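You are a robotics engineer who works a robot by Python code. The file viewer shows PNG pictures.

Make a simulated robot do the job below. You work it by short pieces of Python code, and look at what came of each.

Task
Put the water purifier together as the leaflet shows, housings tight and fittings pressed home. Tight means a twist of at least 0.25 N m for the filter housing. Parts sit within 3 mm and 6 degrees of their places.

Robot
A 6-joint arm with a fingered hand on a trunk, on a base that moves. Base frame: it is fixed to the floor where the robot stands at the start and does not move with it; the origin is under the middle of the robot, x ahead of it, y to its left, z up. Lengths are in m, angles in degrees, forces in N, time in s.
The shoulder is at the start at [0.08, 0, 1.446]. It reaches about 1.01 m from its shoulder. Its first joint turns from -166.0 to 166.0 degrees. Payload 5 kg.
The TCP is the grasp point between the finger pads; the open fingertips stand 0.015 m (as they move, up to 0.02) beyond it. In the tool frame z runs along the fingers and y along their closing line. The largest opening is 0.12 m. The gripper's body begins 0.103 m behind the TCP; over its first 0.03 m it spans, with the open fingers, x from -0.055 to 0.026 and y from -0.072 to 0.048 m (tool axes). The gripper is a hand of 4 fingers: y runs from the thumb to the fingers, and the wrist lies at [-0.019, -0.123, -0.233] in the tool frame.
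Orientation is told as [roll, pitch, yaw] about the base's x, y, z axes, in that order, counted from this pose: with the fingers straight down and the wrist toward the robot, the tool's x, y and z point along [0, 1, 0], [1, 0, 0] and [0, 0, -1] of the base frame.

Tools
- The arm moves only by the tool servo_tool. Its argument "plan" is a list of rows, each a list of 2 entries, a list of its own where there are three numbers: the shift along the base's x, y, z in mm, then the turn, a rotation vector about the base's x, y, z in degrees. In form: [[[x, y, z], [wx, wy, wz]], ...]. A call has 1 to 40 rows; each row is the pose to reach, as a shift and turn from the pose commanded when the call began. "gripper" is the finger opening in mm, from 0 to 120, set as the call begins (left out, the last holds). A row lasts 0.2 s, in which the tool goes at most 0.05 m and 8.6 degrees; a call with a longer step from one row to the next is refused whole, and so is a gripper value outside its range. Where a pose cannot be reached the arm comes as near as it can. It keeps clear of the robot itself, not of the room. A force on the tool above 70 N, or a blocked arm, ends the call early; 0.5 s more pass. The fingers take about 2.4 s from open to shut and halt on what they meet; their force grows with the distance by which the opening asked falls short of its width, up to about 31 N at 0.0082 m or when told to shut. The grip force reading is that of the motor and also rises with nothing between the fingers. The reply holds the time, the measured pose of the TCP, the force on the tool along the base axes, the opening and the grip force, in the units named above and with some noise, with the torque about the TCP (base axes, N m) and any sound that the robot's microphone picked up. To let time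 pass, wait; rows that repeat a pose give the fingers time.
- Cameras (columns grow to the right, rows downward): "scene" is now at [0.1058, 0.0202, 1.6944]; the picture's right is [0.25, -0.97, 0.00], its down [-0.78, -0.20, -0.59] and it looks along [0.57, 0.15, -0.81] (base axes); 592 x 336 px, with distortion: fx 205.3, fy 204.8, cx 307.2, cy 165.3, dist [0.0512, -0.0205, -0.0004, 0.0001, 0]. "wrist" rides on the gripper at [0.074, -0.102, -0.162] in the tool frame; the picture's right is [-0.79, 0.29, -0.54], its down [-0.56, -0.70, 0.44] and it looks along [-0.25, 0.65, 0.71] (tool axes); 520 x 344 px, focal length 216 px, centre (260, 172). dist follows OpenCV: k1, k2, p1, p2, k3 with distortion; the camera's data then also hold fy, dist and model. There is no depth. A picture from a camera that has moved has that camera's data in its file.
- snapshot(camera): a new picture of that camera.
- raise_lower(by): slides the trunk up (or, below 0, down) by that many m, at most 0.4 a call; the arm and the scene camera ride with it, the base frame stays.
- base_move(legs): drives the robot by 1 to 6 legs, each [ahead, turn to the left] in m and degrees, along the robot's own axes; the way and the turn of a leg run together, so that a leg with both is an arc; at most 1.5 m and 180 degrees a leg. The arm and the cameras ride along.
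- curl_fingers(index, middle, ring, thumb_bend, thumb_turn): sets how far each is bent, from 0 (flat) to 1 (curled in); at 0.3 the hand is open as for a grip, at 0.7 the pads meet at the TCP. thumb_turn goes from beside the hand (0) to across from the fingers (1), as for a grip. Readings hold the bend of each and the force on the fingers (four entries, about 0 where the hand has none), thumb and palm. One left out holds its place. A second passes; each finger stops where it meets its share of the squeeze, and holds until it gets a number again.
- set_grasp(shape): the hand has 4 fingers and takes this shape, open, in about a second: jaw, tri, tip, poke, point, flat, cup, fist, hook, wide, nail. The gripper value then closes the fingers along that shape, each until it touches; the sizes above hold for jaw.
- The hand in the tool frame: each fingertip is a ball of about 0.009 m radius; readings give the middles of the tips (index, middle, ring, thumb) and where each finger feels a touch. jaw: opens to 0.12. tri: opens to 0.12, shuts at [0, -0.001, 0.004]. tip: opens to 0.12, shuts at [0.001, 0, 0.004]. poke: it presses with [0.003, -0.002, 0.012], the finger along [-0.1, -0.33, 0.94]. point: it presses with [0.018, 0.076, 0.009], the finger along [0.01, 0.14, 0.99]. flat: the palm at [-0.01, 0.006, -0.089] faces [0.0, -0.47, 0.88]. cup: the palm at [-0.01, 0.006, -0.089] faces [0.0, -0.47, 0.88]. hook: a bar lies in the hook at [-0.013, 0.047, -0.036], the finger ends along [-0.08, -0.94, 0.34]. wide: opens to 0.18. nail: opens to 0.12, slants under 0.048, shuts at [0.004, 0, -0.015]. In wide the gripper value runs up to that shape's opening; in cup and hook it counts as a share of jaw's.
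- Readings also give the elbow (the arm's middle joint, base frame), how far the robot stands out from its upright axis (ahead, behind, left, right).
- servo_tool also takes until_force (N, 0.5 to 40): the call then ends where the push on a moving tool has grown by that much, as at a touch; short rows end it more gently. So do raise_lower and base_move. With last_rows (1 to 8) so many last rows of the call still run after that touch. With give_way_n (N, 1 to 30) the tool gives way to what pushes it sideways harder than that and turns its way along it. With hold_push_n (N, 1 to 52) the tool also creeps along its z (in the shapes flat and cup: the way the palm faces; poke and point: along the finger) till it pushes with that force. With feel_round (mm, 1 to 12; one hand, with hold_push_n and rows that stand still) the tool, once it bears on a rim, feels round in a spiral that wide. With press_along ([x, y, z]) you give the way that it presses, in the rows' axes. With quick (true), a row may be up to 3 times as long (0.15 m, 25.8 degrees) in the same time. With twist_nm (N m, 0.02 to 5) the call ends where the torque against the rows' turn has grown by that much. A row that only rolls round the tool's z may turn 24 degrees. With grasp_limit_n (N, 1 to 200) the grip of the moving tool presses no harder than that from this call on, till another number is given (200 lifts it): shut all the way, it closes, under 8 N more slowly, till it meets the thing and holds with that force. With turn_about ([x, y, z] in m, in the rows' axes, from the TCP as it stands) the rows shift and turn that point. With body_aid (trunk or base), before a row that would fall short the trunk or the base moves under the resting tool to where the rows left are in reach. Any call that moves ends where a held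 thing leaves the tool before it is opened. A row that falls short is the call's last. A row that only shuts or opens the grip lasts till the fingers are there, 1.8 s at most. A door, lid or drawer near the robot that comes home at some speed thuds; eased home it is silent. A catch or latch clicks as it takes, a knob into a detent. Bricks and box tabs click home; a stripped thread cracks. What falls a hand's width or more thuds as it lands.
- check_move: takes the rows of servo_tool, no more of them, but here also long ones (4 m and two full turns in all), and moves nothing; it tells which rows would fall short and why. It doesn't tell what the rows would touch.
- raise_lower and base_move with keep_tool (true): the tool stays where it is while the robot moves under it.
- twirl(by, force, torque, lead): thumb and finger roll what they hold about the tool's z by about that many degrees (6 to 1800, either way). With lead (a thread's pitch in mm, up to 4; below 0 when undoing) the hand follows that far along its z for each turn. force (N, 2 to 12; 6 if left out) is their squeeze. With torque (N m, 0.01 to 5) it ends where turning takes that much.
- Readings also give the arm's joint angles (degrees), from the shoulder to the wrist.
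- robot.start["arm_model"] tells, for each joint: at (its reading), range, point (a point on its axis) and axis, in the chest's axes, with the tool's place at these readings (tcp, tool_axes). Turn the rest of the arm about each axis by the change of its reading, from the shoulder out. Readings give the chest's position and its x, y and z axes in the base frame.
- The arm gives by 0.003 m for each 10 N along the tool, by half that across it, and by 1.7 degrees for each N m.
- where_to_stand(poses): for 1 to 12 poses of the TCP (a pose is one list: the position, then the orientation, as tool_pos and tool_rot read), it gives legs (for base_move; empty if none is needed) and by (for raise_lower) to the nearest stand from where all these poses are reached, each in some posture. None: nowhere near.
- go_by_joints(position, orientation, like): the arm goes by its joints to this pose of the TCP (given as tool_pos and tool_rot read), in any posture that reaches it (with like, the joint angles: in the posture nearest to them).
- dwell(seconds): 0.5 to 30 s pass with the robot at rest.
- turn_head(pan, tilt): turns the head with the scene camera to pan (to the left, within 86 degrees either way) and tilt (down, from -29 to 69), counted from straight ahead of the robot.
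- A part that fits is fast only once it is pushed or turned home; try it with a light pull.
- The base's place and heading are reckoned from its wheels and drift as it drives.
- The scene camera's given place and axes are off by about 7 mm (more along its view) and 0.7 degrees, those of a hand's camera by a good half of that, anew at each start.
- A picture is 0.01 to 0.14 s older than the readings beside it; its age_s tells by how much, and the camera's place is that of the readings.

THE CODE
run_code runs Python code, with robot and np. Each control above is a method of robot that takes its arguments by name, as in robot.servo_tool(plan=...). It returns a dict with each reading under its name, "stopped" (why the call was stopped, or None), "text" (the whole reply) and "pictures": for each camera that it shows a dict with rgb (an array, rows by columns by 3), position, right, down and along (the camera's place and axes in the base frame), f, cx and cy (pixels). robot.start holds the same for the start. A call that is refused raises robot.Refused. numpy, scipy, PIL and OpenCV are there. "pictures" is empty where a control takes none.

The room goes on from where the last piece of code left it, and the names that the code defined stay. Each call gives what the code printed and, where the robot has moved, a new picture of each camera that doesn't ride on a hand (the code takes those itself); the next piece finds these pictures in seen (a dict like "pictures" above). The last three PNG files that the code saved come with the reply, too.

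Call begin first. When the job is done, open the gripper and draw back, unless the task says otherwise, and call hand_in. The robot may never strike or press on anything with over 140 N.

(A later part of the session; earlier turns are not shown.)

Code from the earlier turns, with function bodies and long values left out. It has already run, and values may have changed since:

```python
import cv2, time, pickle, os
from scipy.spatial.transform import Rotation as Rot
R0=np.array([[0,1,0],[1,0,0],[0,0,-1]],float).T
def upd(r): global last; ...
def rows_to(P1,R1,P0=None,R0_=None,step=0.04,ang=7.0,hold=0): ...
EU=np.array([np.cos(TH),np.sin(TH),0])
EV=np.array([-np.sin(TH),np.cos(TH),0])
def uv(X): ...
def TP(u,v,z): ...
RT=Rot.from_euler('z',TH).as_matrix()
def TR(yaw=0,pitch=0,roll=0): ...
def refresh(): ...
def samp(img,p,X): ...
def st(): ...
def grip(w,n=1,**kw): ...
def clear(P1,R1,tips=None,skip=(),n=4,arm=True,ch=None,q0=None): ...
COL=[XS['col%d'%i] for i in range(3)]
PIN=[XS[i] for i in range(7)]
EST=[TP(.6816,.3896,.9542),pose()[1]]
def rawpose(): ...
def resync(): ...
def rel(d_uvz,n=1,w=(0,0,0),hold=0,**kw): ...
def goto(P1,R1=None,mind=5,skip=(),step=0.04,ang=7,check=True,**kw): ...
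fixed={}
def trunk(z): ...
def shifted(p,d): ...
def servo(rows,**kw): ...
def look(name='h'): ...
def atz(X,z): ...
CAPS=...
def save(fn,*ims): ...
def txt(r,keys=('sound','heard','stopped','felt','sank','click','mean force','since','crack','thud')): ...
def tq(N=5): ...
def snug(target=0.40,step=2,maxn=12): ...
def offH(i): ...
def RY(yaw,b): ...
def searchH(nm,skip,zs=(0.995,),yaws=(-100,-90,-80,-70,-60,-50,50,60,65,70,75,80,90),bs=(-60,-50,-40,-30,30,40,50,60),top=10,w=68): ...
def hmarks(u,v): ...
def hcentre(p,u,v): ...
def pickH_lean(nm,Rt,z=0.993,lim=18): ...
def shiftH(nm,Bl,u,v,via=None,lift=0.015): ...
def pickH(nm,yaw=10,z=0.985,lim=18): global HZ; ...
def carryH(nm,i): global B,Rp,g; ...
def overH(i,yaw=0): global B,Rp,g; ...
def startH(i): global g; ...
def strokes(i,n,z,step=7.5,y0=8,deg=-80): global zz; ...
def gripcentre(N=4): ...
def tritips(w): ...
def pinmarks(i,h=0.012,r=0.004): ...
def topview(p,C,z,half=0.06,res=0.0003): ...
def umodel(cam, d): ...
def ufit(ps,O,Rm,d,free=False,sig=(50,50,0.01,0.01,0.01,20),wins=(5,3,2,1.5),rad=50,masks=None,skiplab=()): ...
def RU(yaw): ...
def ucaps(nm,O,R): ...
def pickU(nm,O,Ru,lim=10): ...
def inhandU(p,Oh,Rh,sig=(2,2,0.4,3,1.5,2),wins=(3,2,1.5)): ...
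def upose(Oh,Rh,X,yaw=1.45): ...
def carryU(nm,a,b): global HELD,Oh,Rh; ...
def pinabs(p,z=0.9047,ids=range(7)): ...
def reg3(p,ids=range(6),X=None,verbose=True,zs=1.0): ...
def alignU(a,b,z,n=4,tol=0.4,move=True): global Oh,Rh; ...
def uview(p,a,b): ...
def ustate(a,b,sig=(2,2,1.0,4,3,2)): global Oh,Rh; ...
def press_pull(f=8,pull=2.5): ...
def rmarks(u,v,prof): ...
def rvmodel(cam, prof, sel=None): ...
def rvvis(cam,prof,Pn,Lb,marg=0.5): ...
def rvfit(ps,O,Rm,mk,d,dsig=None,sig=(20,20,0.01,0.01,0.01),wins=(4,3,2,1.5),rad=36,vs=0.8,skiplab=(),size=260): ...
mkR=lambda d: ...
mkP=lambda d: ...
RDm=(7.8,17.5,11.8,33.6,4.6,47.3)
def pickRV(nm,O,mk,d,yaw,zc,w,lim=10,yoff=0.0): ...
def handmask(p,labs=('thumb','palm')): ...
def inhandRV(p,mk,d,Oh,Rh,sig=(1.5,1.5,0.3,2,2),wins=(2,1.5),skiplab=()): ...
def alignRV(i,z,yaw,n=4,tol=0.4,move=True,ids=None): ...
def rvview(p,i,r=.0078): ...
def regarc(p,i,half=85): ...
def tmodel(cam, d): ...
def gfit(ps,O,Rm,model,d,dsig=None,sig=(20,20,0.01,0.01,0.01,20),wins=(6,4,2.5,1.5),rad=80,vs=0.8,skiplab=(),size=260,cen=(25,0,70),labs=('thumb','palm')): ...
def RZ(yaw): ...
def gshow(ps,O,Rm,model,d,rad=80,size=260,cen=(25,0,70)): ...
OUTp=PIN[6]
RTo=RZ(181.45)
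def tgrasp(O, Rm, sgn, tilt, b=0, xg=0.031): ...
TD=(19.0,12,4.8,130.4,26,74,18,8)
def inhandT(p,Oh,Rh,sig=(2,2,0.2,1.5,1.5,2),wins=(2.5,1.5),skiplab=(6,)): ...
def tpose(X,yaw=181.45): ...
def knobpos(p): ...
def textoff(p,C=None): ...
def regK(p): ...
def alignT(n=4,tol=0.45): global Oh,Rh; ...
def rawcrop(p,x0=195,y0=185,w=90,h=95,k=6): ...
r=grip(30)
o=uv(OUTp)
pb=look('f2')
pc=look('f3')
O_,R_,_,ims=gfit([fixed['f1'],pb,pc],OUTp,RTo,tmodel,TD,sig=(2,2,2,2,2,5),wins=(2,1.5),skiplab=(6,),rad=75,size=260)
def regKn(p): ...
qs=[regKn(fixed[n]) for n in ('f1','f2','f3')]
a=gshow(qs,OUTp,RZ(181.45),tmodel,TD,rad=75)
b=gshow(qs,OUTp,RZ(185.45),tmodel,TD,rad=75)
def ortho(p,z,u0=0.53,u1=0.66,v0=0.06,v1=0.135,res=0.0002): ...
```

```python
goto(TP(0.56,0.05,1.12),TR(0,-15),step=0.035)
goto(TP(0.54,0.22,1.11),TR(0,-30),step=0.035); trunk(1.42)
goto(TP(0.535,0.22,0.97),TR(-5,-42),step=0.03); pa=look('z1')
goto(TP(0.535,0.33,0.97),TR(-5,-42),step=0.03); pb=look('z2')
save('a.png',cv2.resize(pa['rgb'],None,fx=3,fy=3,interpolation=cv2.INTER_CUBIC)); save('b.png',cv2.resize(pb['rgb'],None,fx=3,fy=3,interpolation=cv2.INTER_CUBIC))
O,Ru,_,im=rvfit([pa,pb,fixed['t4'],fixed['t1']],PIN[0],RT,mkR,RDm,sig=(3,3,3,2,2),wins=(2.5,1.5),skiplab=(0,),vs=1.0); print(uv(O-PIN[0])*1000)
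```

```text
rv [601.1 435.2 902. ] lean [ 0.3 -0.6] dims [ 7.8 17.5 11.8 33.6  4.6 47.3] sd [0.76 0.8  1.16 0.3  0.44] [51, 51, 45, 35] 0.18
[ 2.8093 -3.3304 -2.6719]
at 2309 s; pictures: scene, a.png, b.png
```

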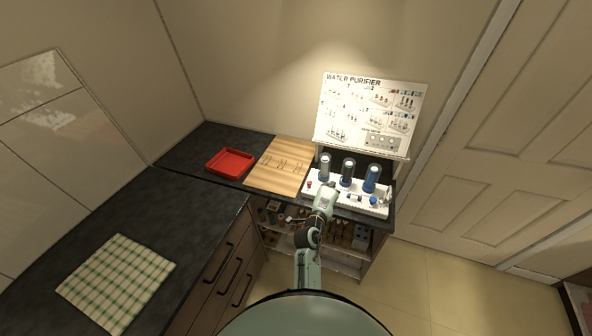

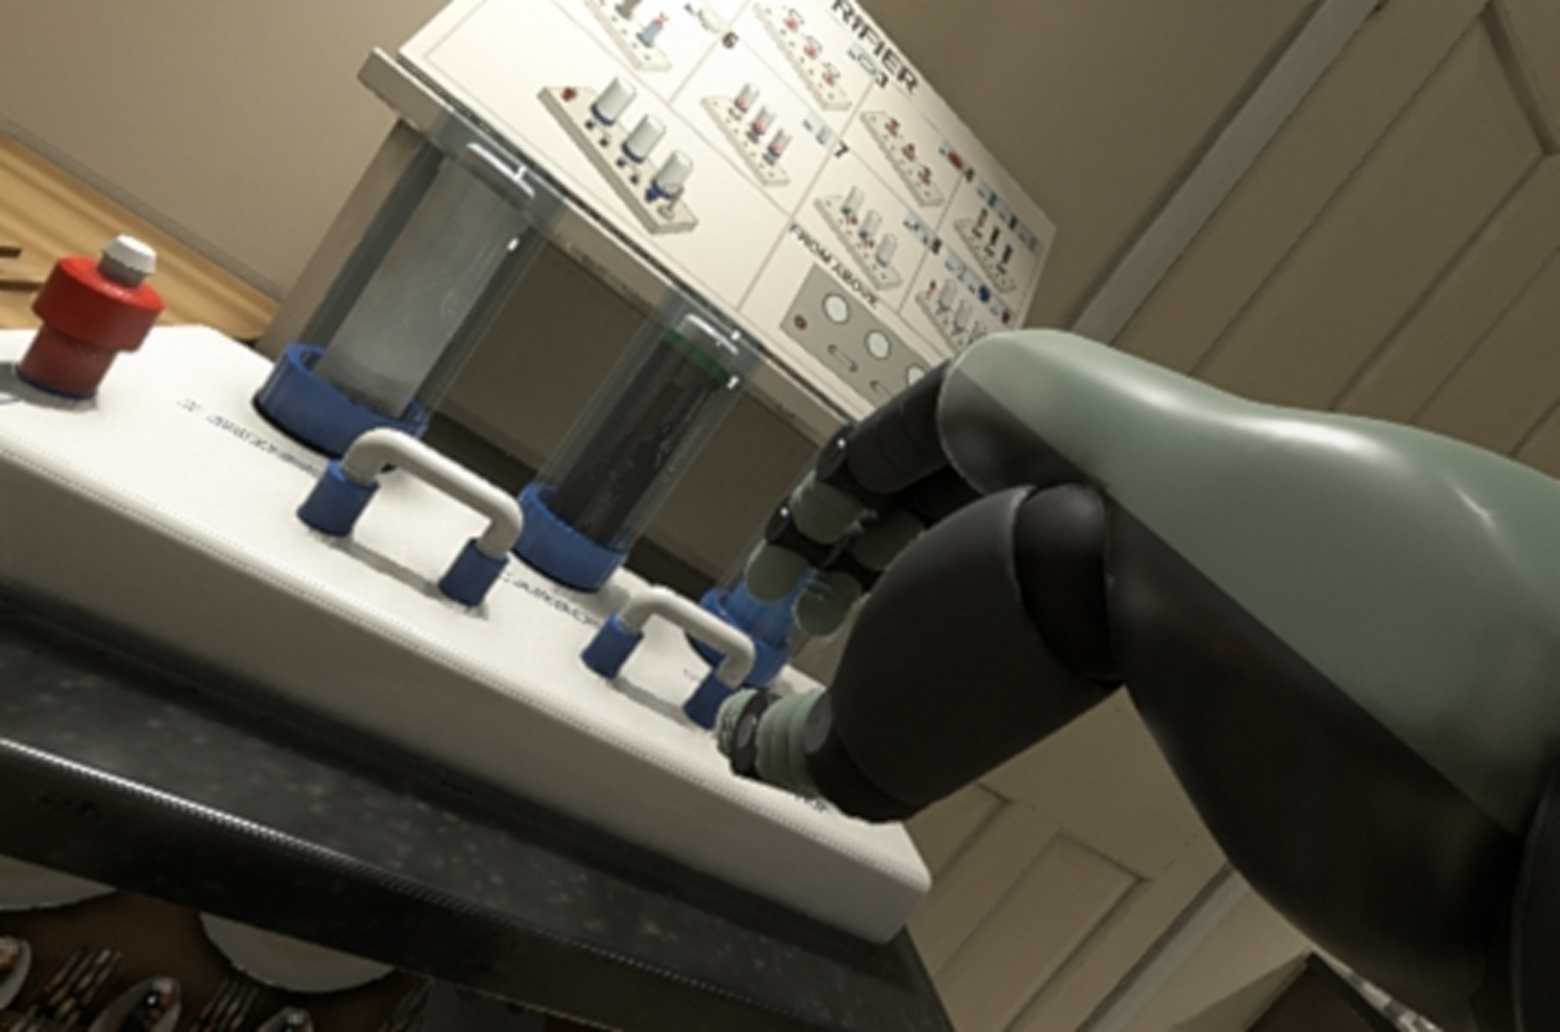

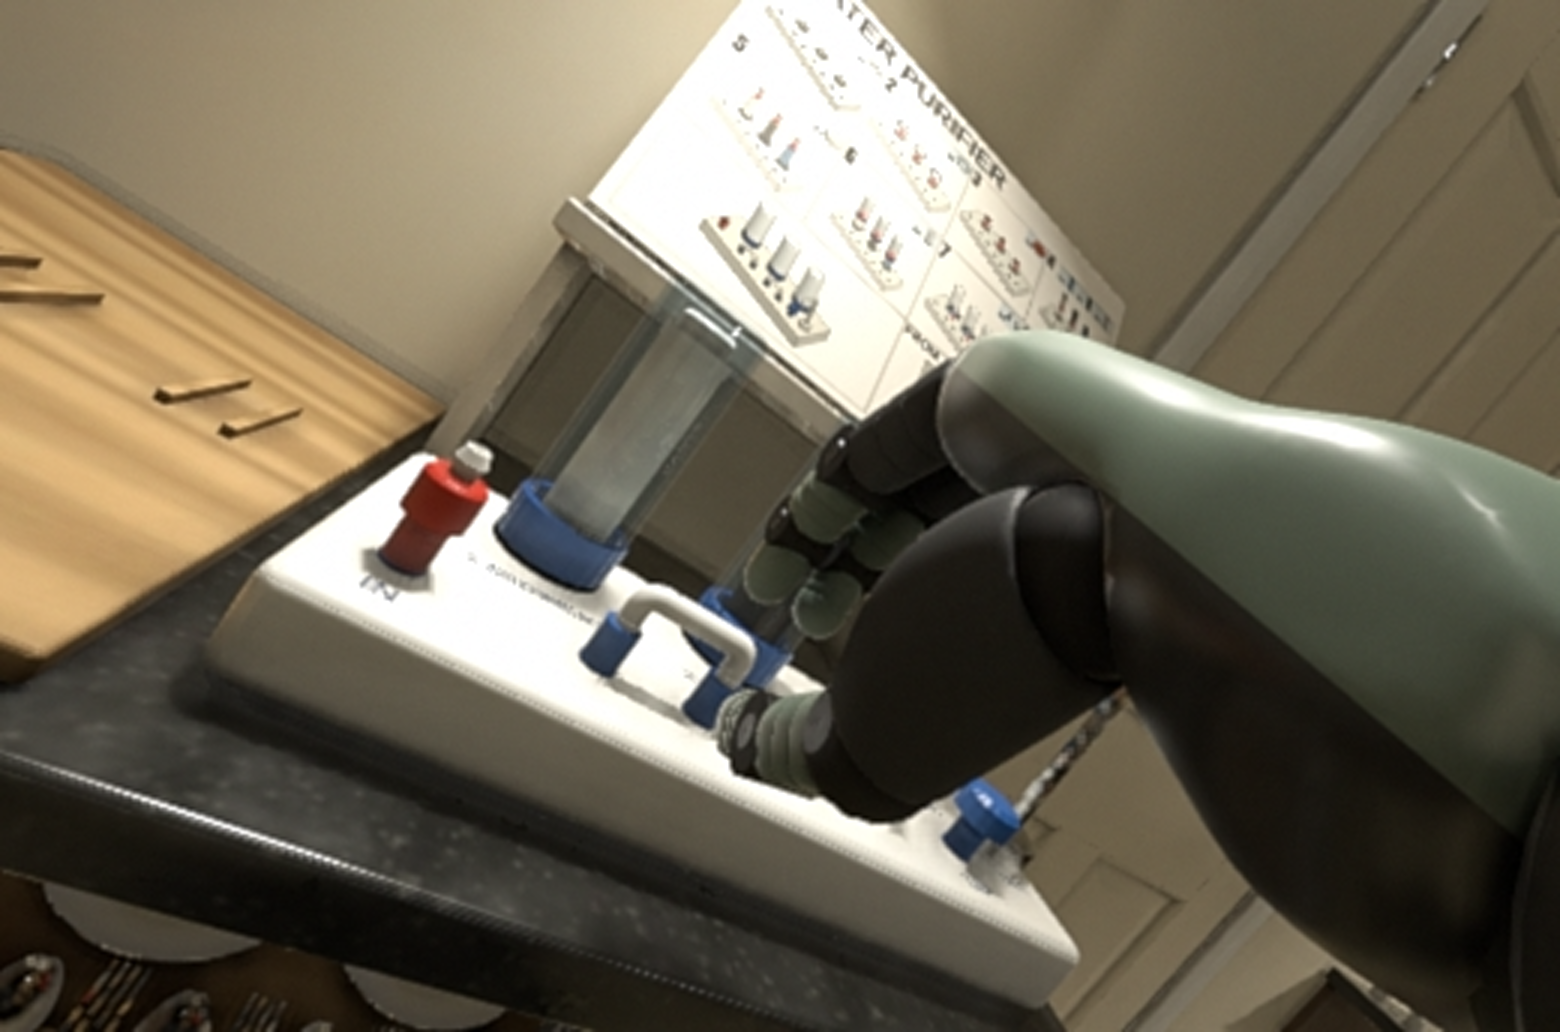

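```python
goto(TP(0.47,0.25,0.98),TR(-5,-42),step=0.03)
goto(TP(0.47,0.02,0.98),TR(-5,-42),step=0.03)
goto(TP(0.55,0.0,0.96),TR(-5,-42),step=0.03); pa=look('z3')
save('a.png',cv2.resize(pa['rgb'],None,fx=3,fy=3,interpolation=cv2.INTER_CUBIC))
goto(TP(0.47,0.02,1.0),TR(-5,-42),step=0.03)
goto(TP(0.48,0.15,1.11),TR(-5,-25),step=0.03); trunk(1.52)
goto(TP(0.66,0.39,1.12),TR(0),step=0.035)
```

```text
NOT MOVED would fall short: row 4, 5 (row 4: the arm would meet the robot's body; short by 0.029 m and 0.0 degrees; the last pose is in reach with the trunk moved by -0.1 m; with body_aid the robot looks for a place from which the rows are in reach)
fingertips at the last pose, as now bent (base frame): [[0.553, 0.049, 0.991], [0.544, 0.029, 0.99], [0.47, 0.042, 1.021], [0.515, 0.056, 0.959]]
Traceback (most recent call last):
  File "code248", line 1, in <module>
    goto(TP(0.47,0.25,0.98),TR(-5,-42),step=0.03)
    ~~~~^^^^^^^^^^^^^^^^^^^^^^^^^^^^^^^^^^^^^^^^^
  File "code45", line 29, in goto
    if not t.startswith('every row'): print('NOT MOVED',t); raise RuntimeError('unreachable')
                                                            ^^^^^^^^^^^^^^^^^^^^^^^^^^^^^^^^^
RuntimeError: unreachable
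at 2309 s; pictures: scene
```

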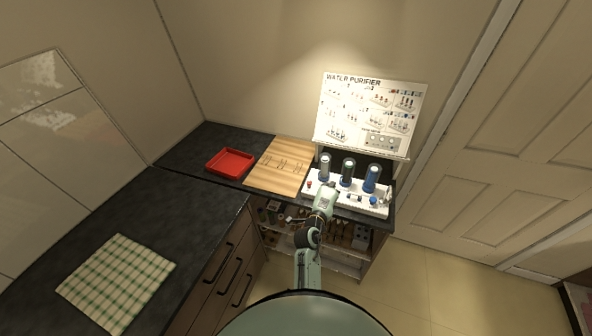

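```python
trunk(1.30)
goto(TP(0.485,0.25,0.965),TR(-5,-38),step=0.03)
goto(TP(0.485,0.02,0.965),TR(-5,-38),step=0.03)
goto(TP(0.55,0.0,0.955),TR(-5,-42),step=0.03); pa=look('z3')
save('a.png',cv2.resize(pa['rgb'],None,fx=3,fy=3,interpolation=cv2.INTER_CUBIC))
```

```text
at 2318 s; pictures: scene, a.png
```

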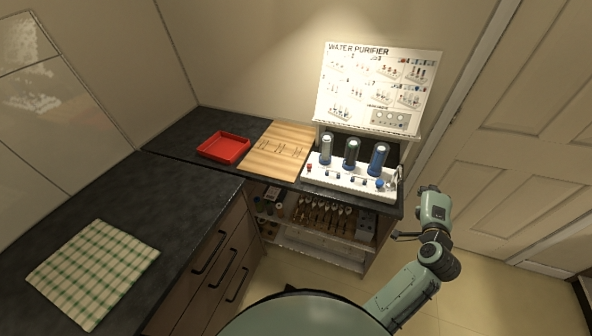

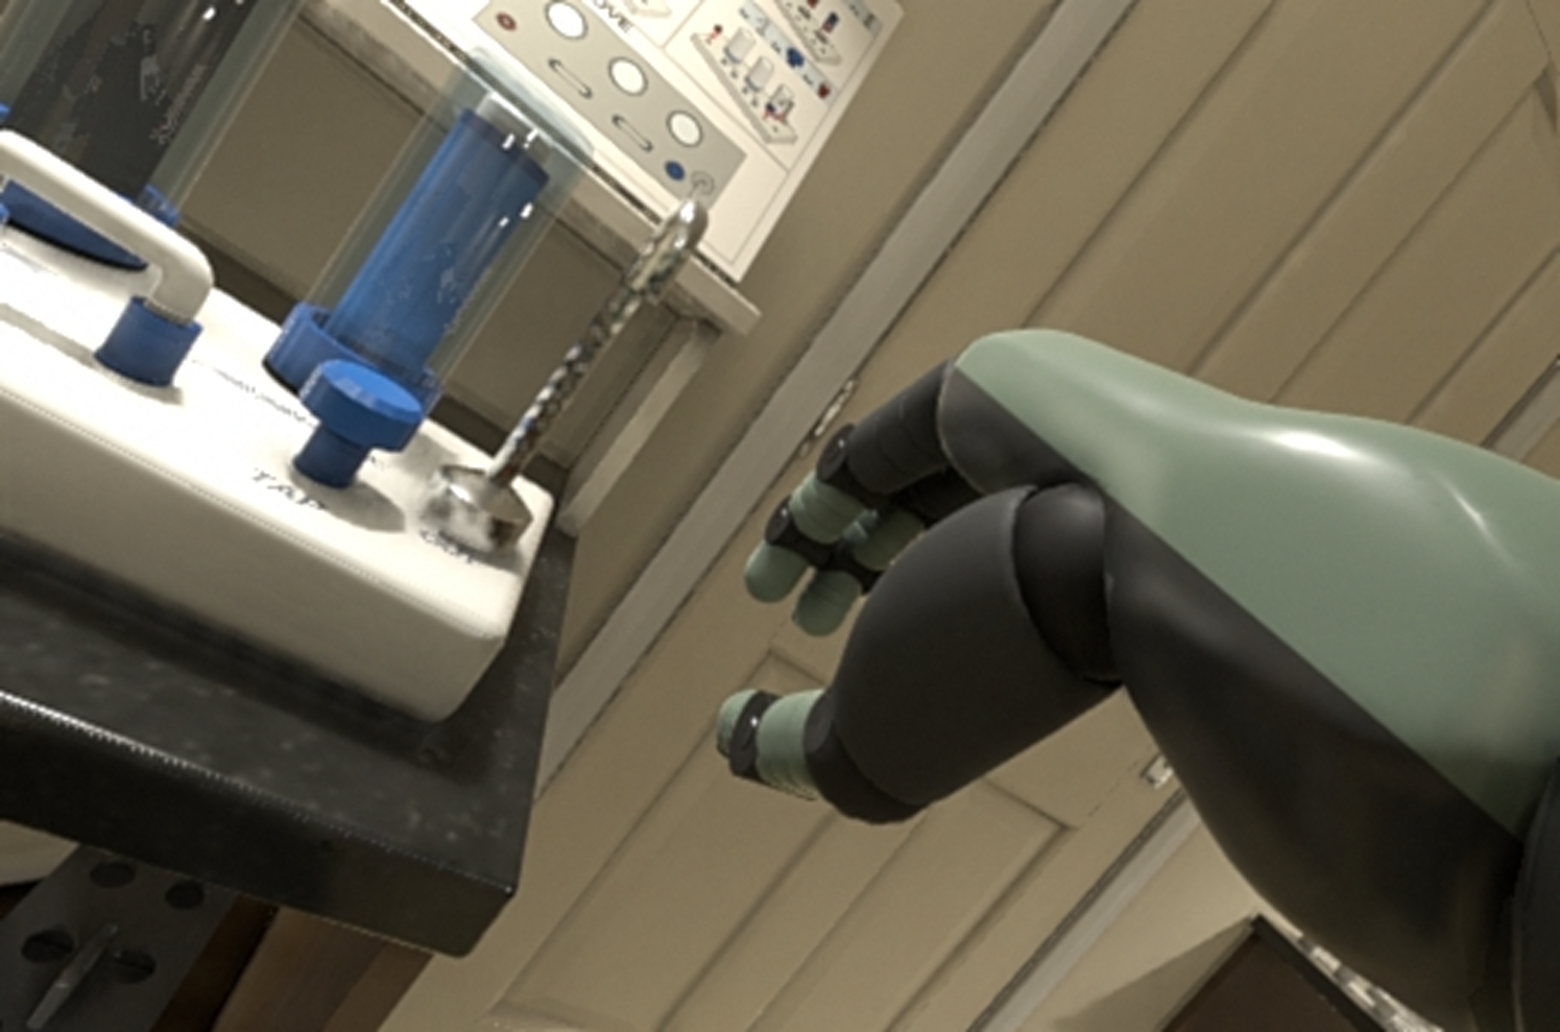

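```python
goto(TP(0.485,0.0,0.965),TR(-5,-38),step=0.03)
upd(robot.raise_lower(by=0.17)); resync(); st()
goto(TP(0.53,0.20,1.135),TR(-5,-15),step=0.035)
goto(TP(0.675,0.39,1.11),TR(-10),step=0.035); grip(70); refresh()
def recheck(i,target=0.33):
    Rt=TR(-10); Pt=atz(COL[i],1.025)-Rt@[0,-0.001,0]+TP(0.0005,-0.0007,0); sk=['k%d'%(i+1),'c%d'%(i+1)]
    print(clear(Pt,Rt,skip=sk))
    goto(Pt+[0,0,0.055],Rt,step=0.03,skip=sk)
    r=servo(rows_to(Pt,Rt,EST[0],EST[1],step=0.006,hold=1),until_force=2.5); refresh(); assert not r['stopped']
    grip(0,1,grasp_limit_n=22); resync(); st()
    g,rg=gripcentre(3)
    for k in range(14):
        T=tq(3); ax=uv(EST[1]@g); tz=T[2]-(ax[0]*T[4]-ax[1]*T[3])
        yaw=Rot.from_matrix(RT.T@rawpose()[1]@R0.T).as_euler('xyz',degrees=True)[2]; print(' yaw',round(yaw,1),'Tz',round(tz,3),'F',T[3:].round(1))
        if tz>=target: break
        r=upd(robot.servo_tool(plan=[[[0,0,0],[0,0,-1]]]*2,turn_about=(EST[1]@np.array([g[0],g[1],0.005])).tolist())); resync()
        if 'heard' in r['text'] or r['stopped']: txt(r)
    grip(70); resync(); rel((0,0,80),5,hold=1); refresh()
recheck(0)
```

```text
t 2322.5 uvz [ 486.6   -0.  1135.7] r/p/yaw [  0.1 -37.9  -5.5] F [-0.1 -0.1 -0.3] T [0.   0.   0.02] w 0.0314 g 0.0 ff [0.1, 0.0, 0.0, 0.0, 0.0, 0.1] 
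([(12, 'leaflet', 'f0'), (28, 'k2', 'f2'), (70, 'leg', 'f0'), (71, 'redIn', 'thumb')], array([  3.,  35.,   0.,  77., -16., -79.,  24.]))
t 2336.0 uvz [ 680.8  388.5 1024.5] r/p/yaw [  0.2   0.2 -10. ] F [ 0.1 -0.9  0.2] T [ 0.   -0.01  0.  ] w 0.0481 g 22.2 ff [9.5, 10.5, 0.1, 0.0, 20.0, 0.0] 
 yaw -10.0 Tz 0.02 F [ 0.2 -1.1  0.3]
 yaw -10.6 Tz 0.128 F [-1.2  0.1 -0.3]
 yaw -11.7 Tz 0.227 F [-0.   0.2 -0.3]
 yaw -12.3 Tz 0.353 F [-0.   0.1  0.3]
at 2350 s; pictures: scene
```

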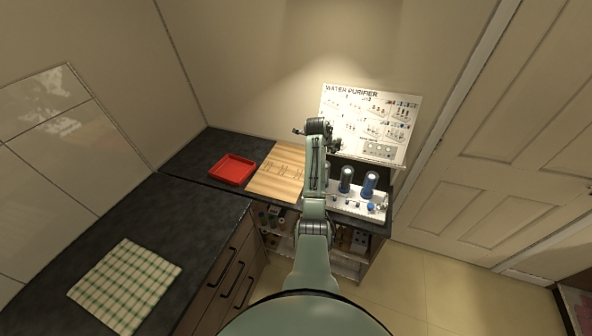

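```python
for i in (1,2):
    c,q=clear(atz(COL[i],1.025)+TP(0.0015,-0.0007,0),TR(-10),tritips(70),skip=['k%d'%(i+1),'c%d'%(i+1)])
    if c[0][0]<6: print('skip',i,c); continue
    goto(atz(COL[i],1.11),TR(-10),step=0.035); recheck(i)
```

```text
([(9, 'leaflet', 'f0'), (28, 'k3', 'f2'), (67, 'k1', 'thumb'), (77, 'V1', 'thumb')], array([ 14.,  33.,   0.,  82.,  -9., -79.,  14.]))
t 2358.9 uvz [ 683.7  277.6 1028.5] r/p/yaw [ -0.2   0.  -10.1] F [ 1.1 -0.3  0.3] T [ 0.03 -0.01  0.03] w 0.0481 g 21.6 ff [10.9, 10.6, 0.0, 0.0, 19.7, 0.0] 
 yaw -10.1 Tz 0.04 F [ 1.8 -0.2 -0.1]
 yaw -10.8 Tz 0.117 F [ 2.6 -0.9  0.6]
 yaw -11.6 Tz 0.21 F [ 1.3 -2.1  0.7]
 yaw -12.3 Tz 0.4 F [2.3 0.  0.4]
([(6, 'leaflet', 'f0'), (57, 'spV', 'f2'), (60, 'spH', 'f2'), (68, 'k2', 'thumb')], array([ 25.,  33.,   0.,  81.,  -3., -78.,   4.]))
t 2381.9 uvz [ 687.6  170.2 1025.7] r/p/yaw [ -0.1  -0.4 -10.1] F [1.  0.3 0.8] T [ 0.    0.04 -0.04] w 0.046 g 22.1 ff [11.1, 10.9, 0.0, 0.0, 21.1, 0.1] 
 yaw -10.1 Tz -0.003 F [0.9 0.3 0.7]
 yaw -10.9 Tz 0.056 F [2.5 1.3 1.1]
 yaw -11.7 Tz 0.123 F [2.3 1.3 0.7]
 yaw -12.5 Tz 0.243 F [-1.6  2.   0. ]
 yaw -13.5 Tz 0.335 F [1.6 2.4 0. ]
at 2399 s; pictures: scene
```

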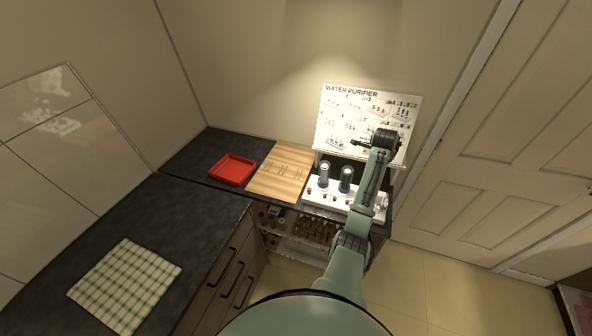

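```python
goto(TP(0.66,0.20,1.15),TR(-5),step=0.03)
goto(TP(0.58,0.17,1.17),TR(0),step=0.03); pa=look('end')
goto(TP(0.46,0.02,1.16),TR(10,-15),step=0.03); grip(90); st()
upd(robot.turn_head(pan=-15,tilt=40)); s=robot.snapshot(camera='scene')['pictures']['scene']['rgb']
save('a.png',cv2.resize(pa['rgb'],None,fx=2.5,fy=2.5,interpolation=cv2.INTER_CUBIC)); save('b.png',cv2.resize(s[70:270,170:450],None,fx=4,fy=4,interpolation=cv2.INTER_CUBIC))
```

```text
t 2405.9 uvz [ 457.7   22.8 1157.5] r/p/yaw [  0.2 -15.1   9.9] F [-0.3 -0.2 -0.2] T [-0.03 -0.02 -0.03] w 0.0913 g 0.1 ff [0.0, 0.0, 0.0, 0.1, 0.0, 0.1]
at 2407 s; pictures: scene, a.png, b.png
```

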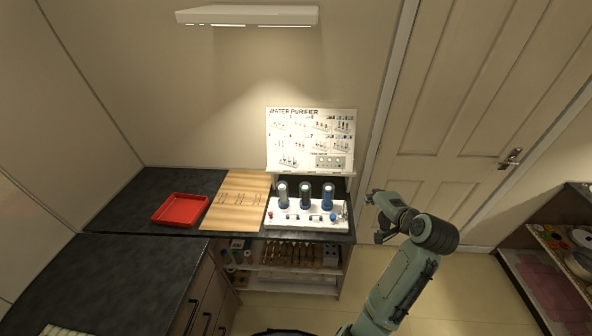

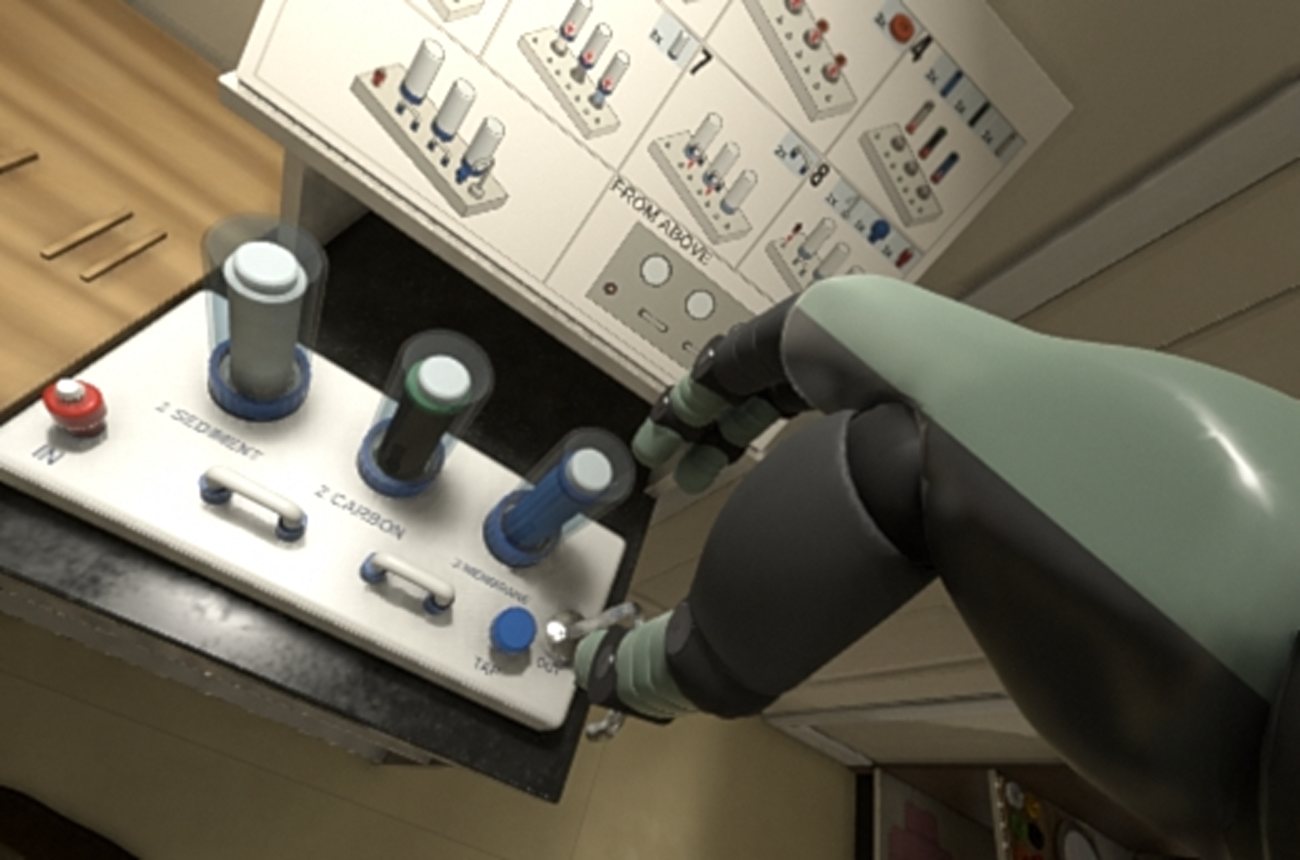

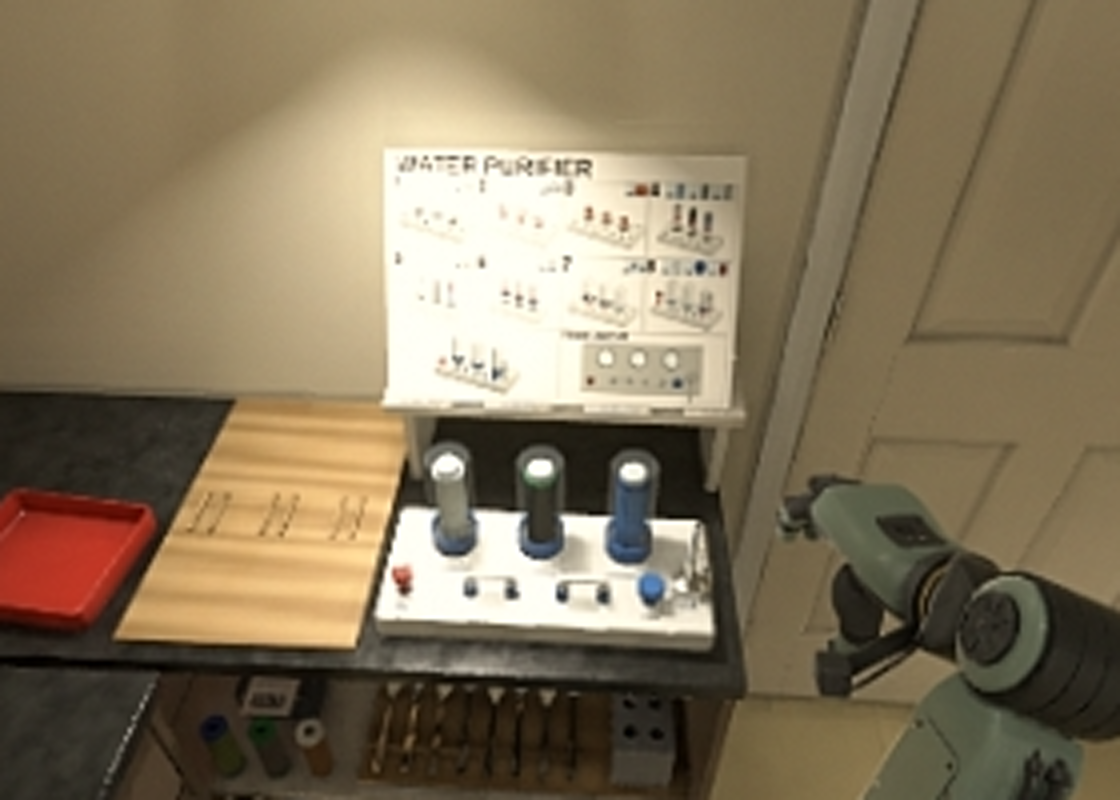

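Request:
hand_in()

```text
Handed in.
```

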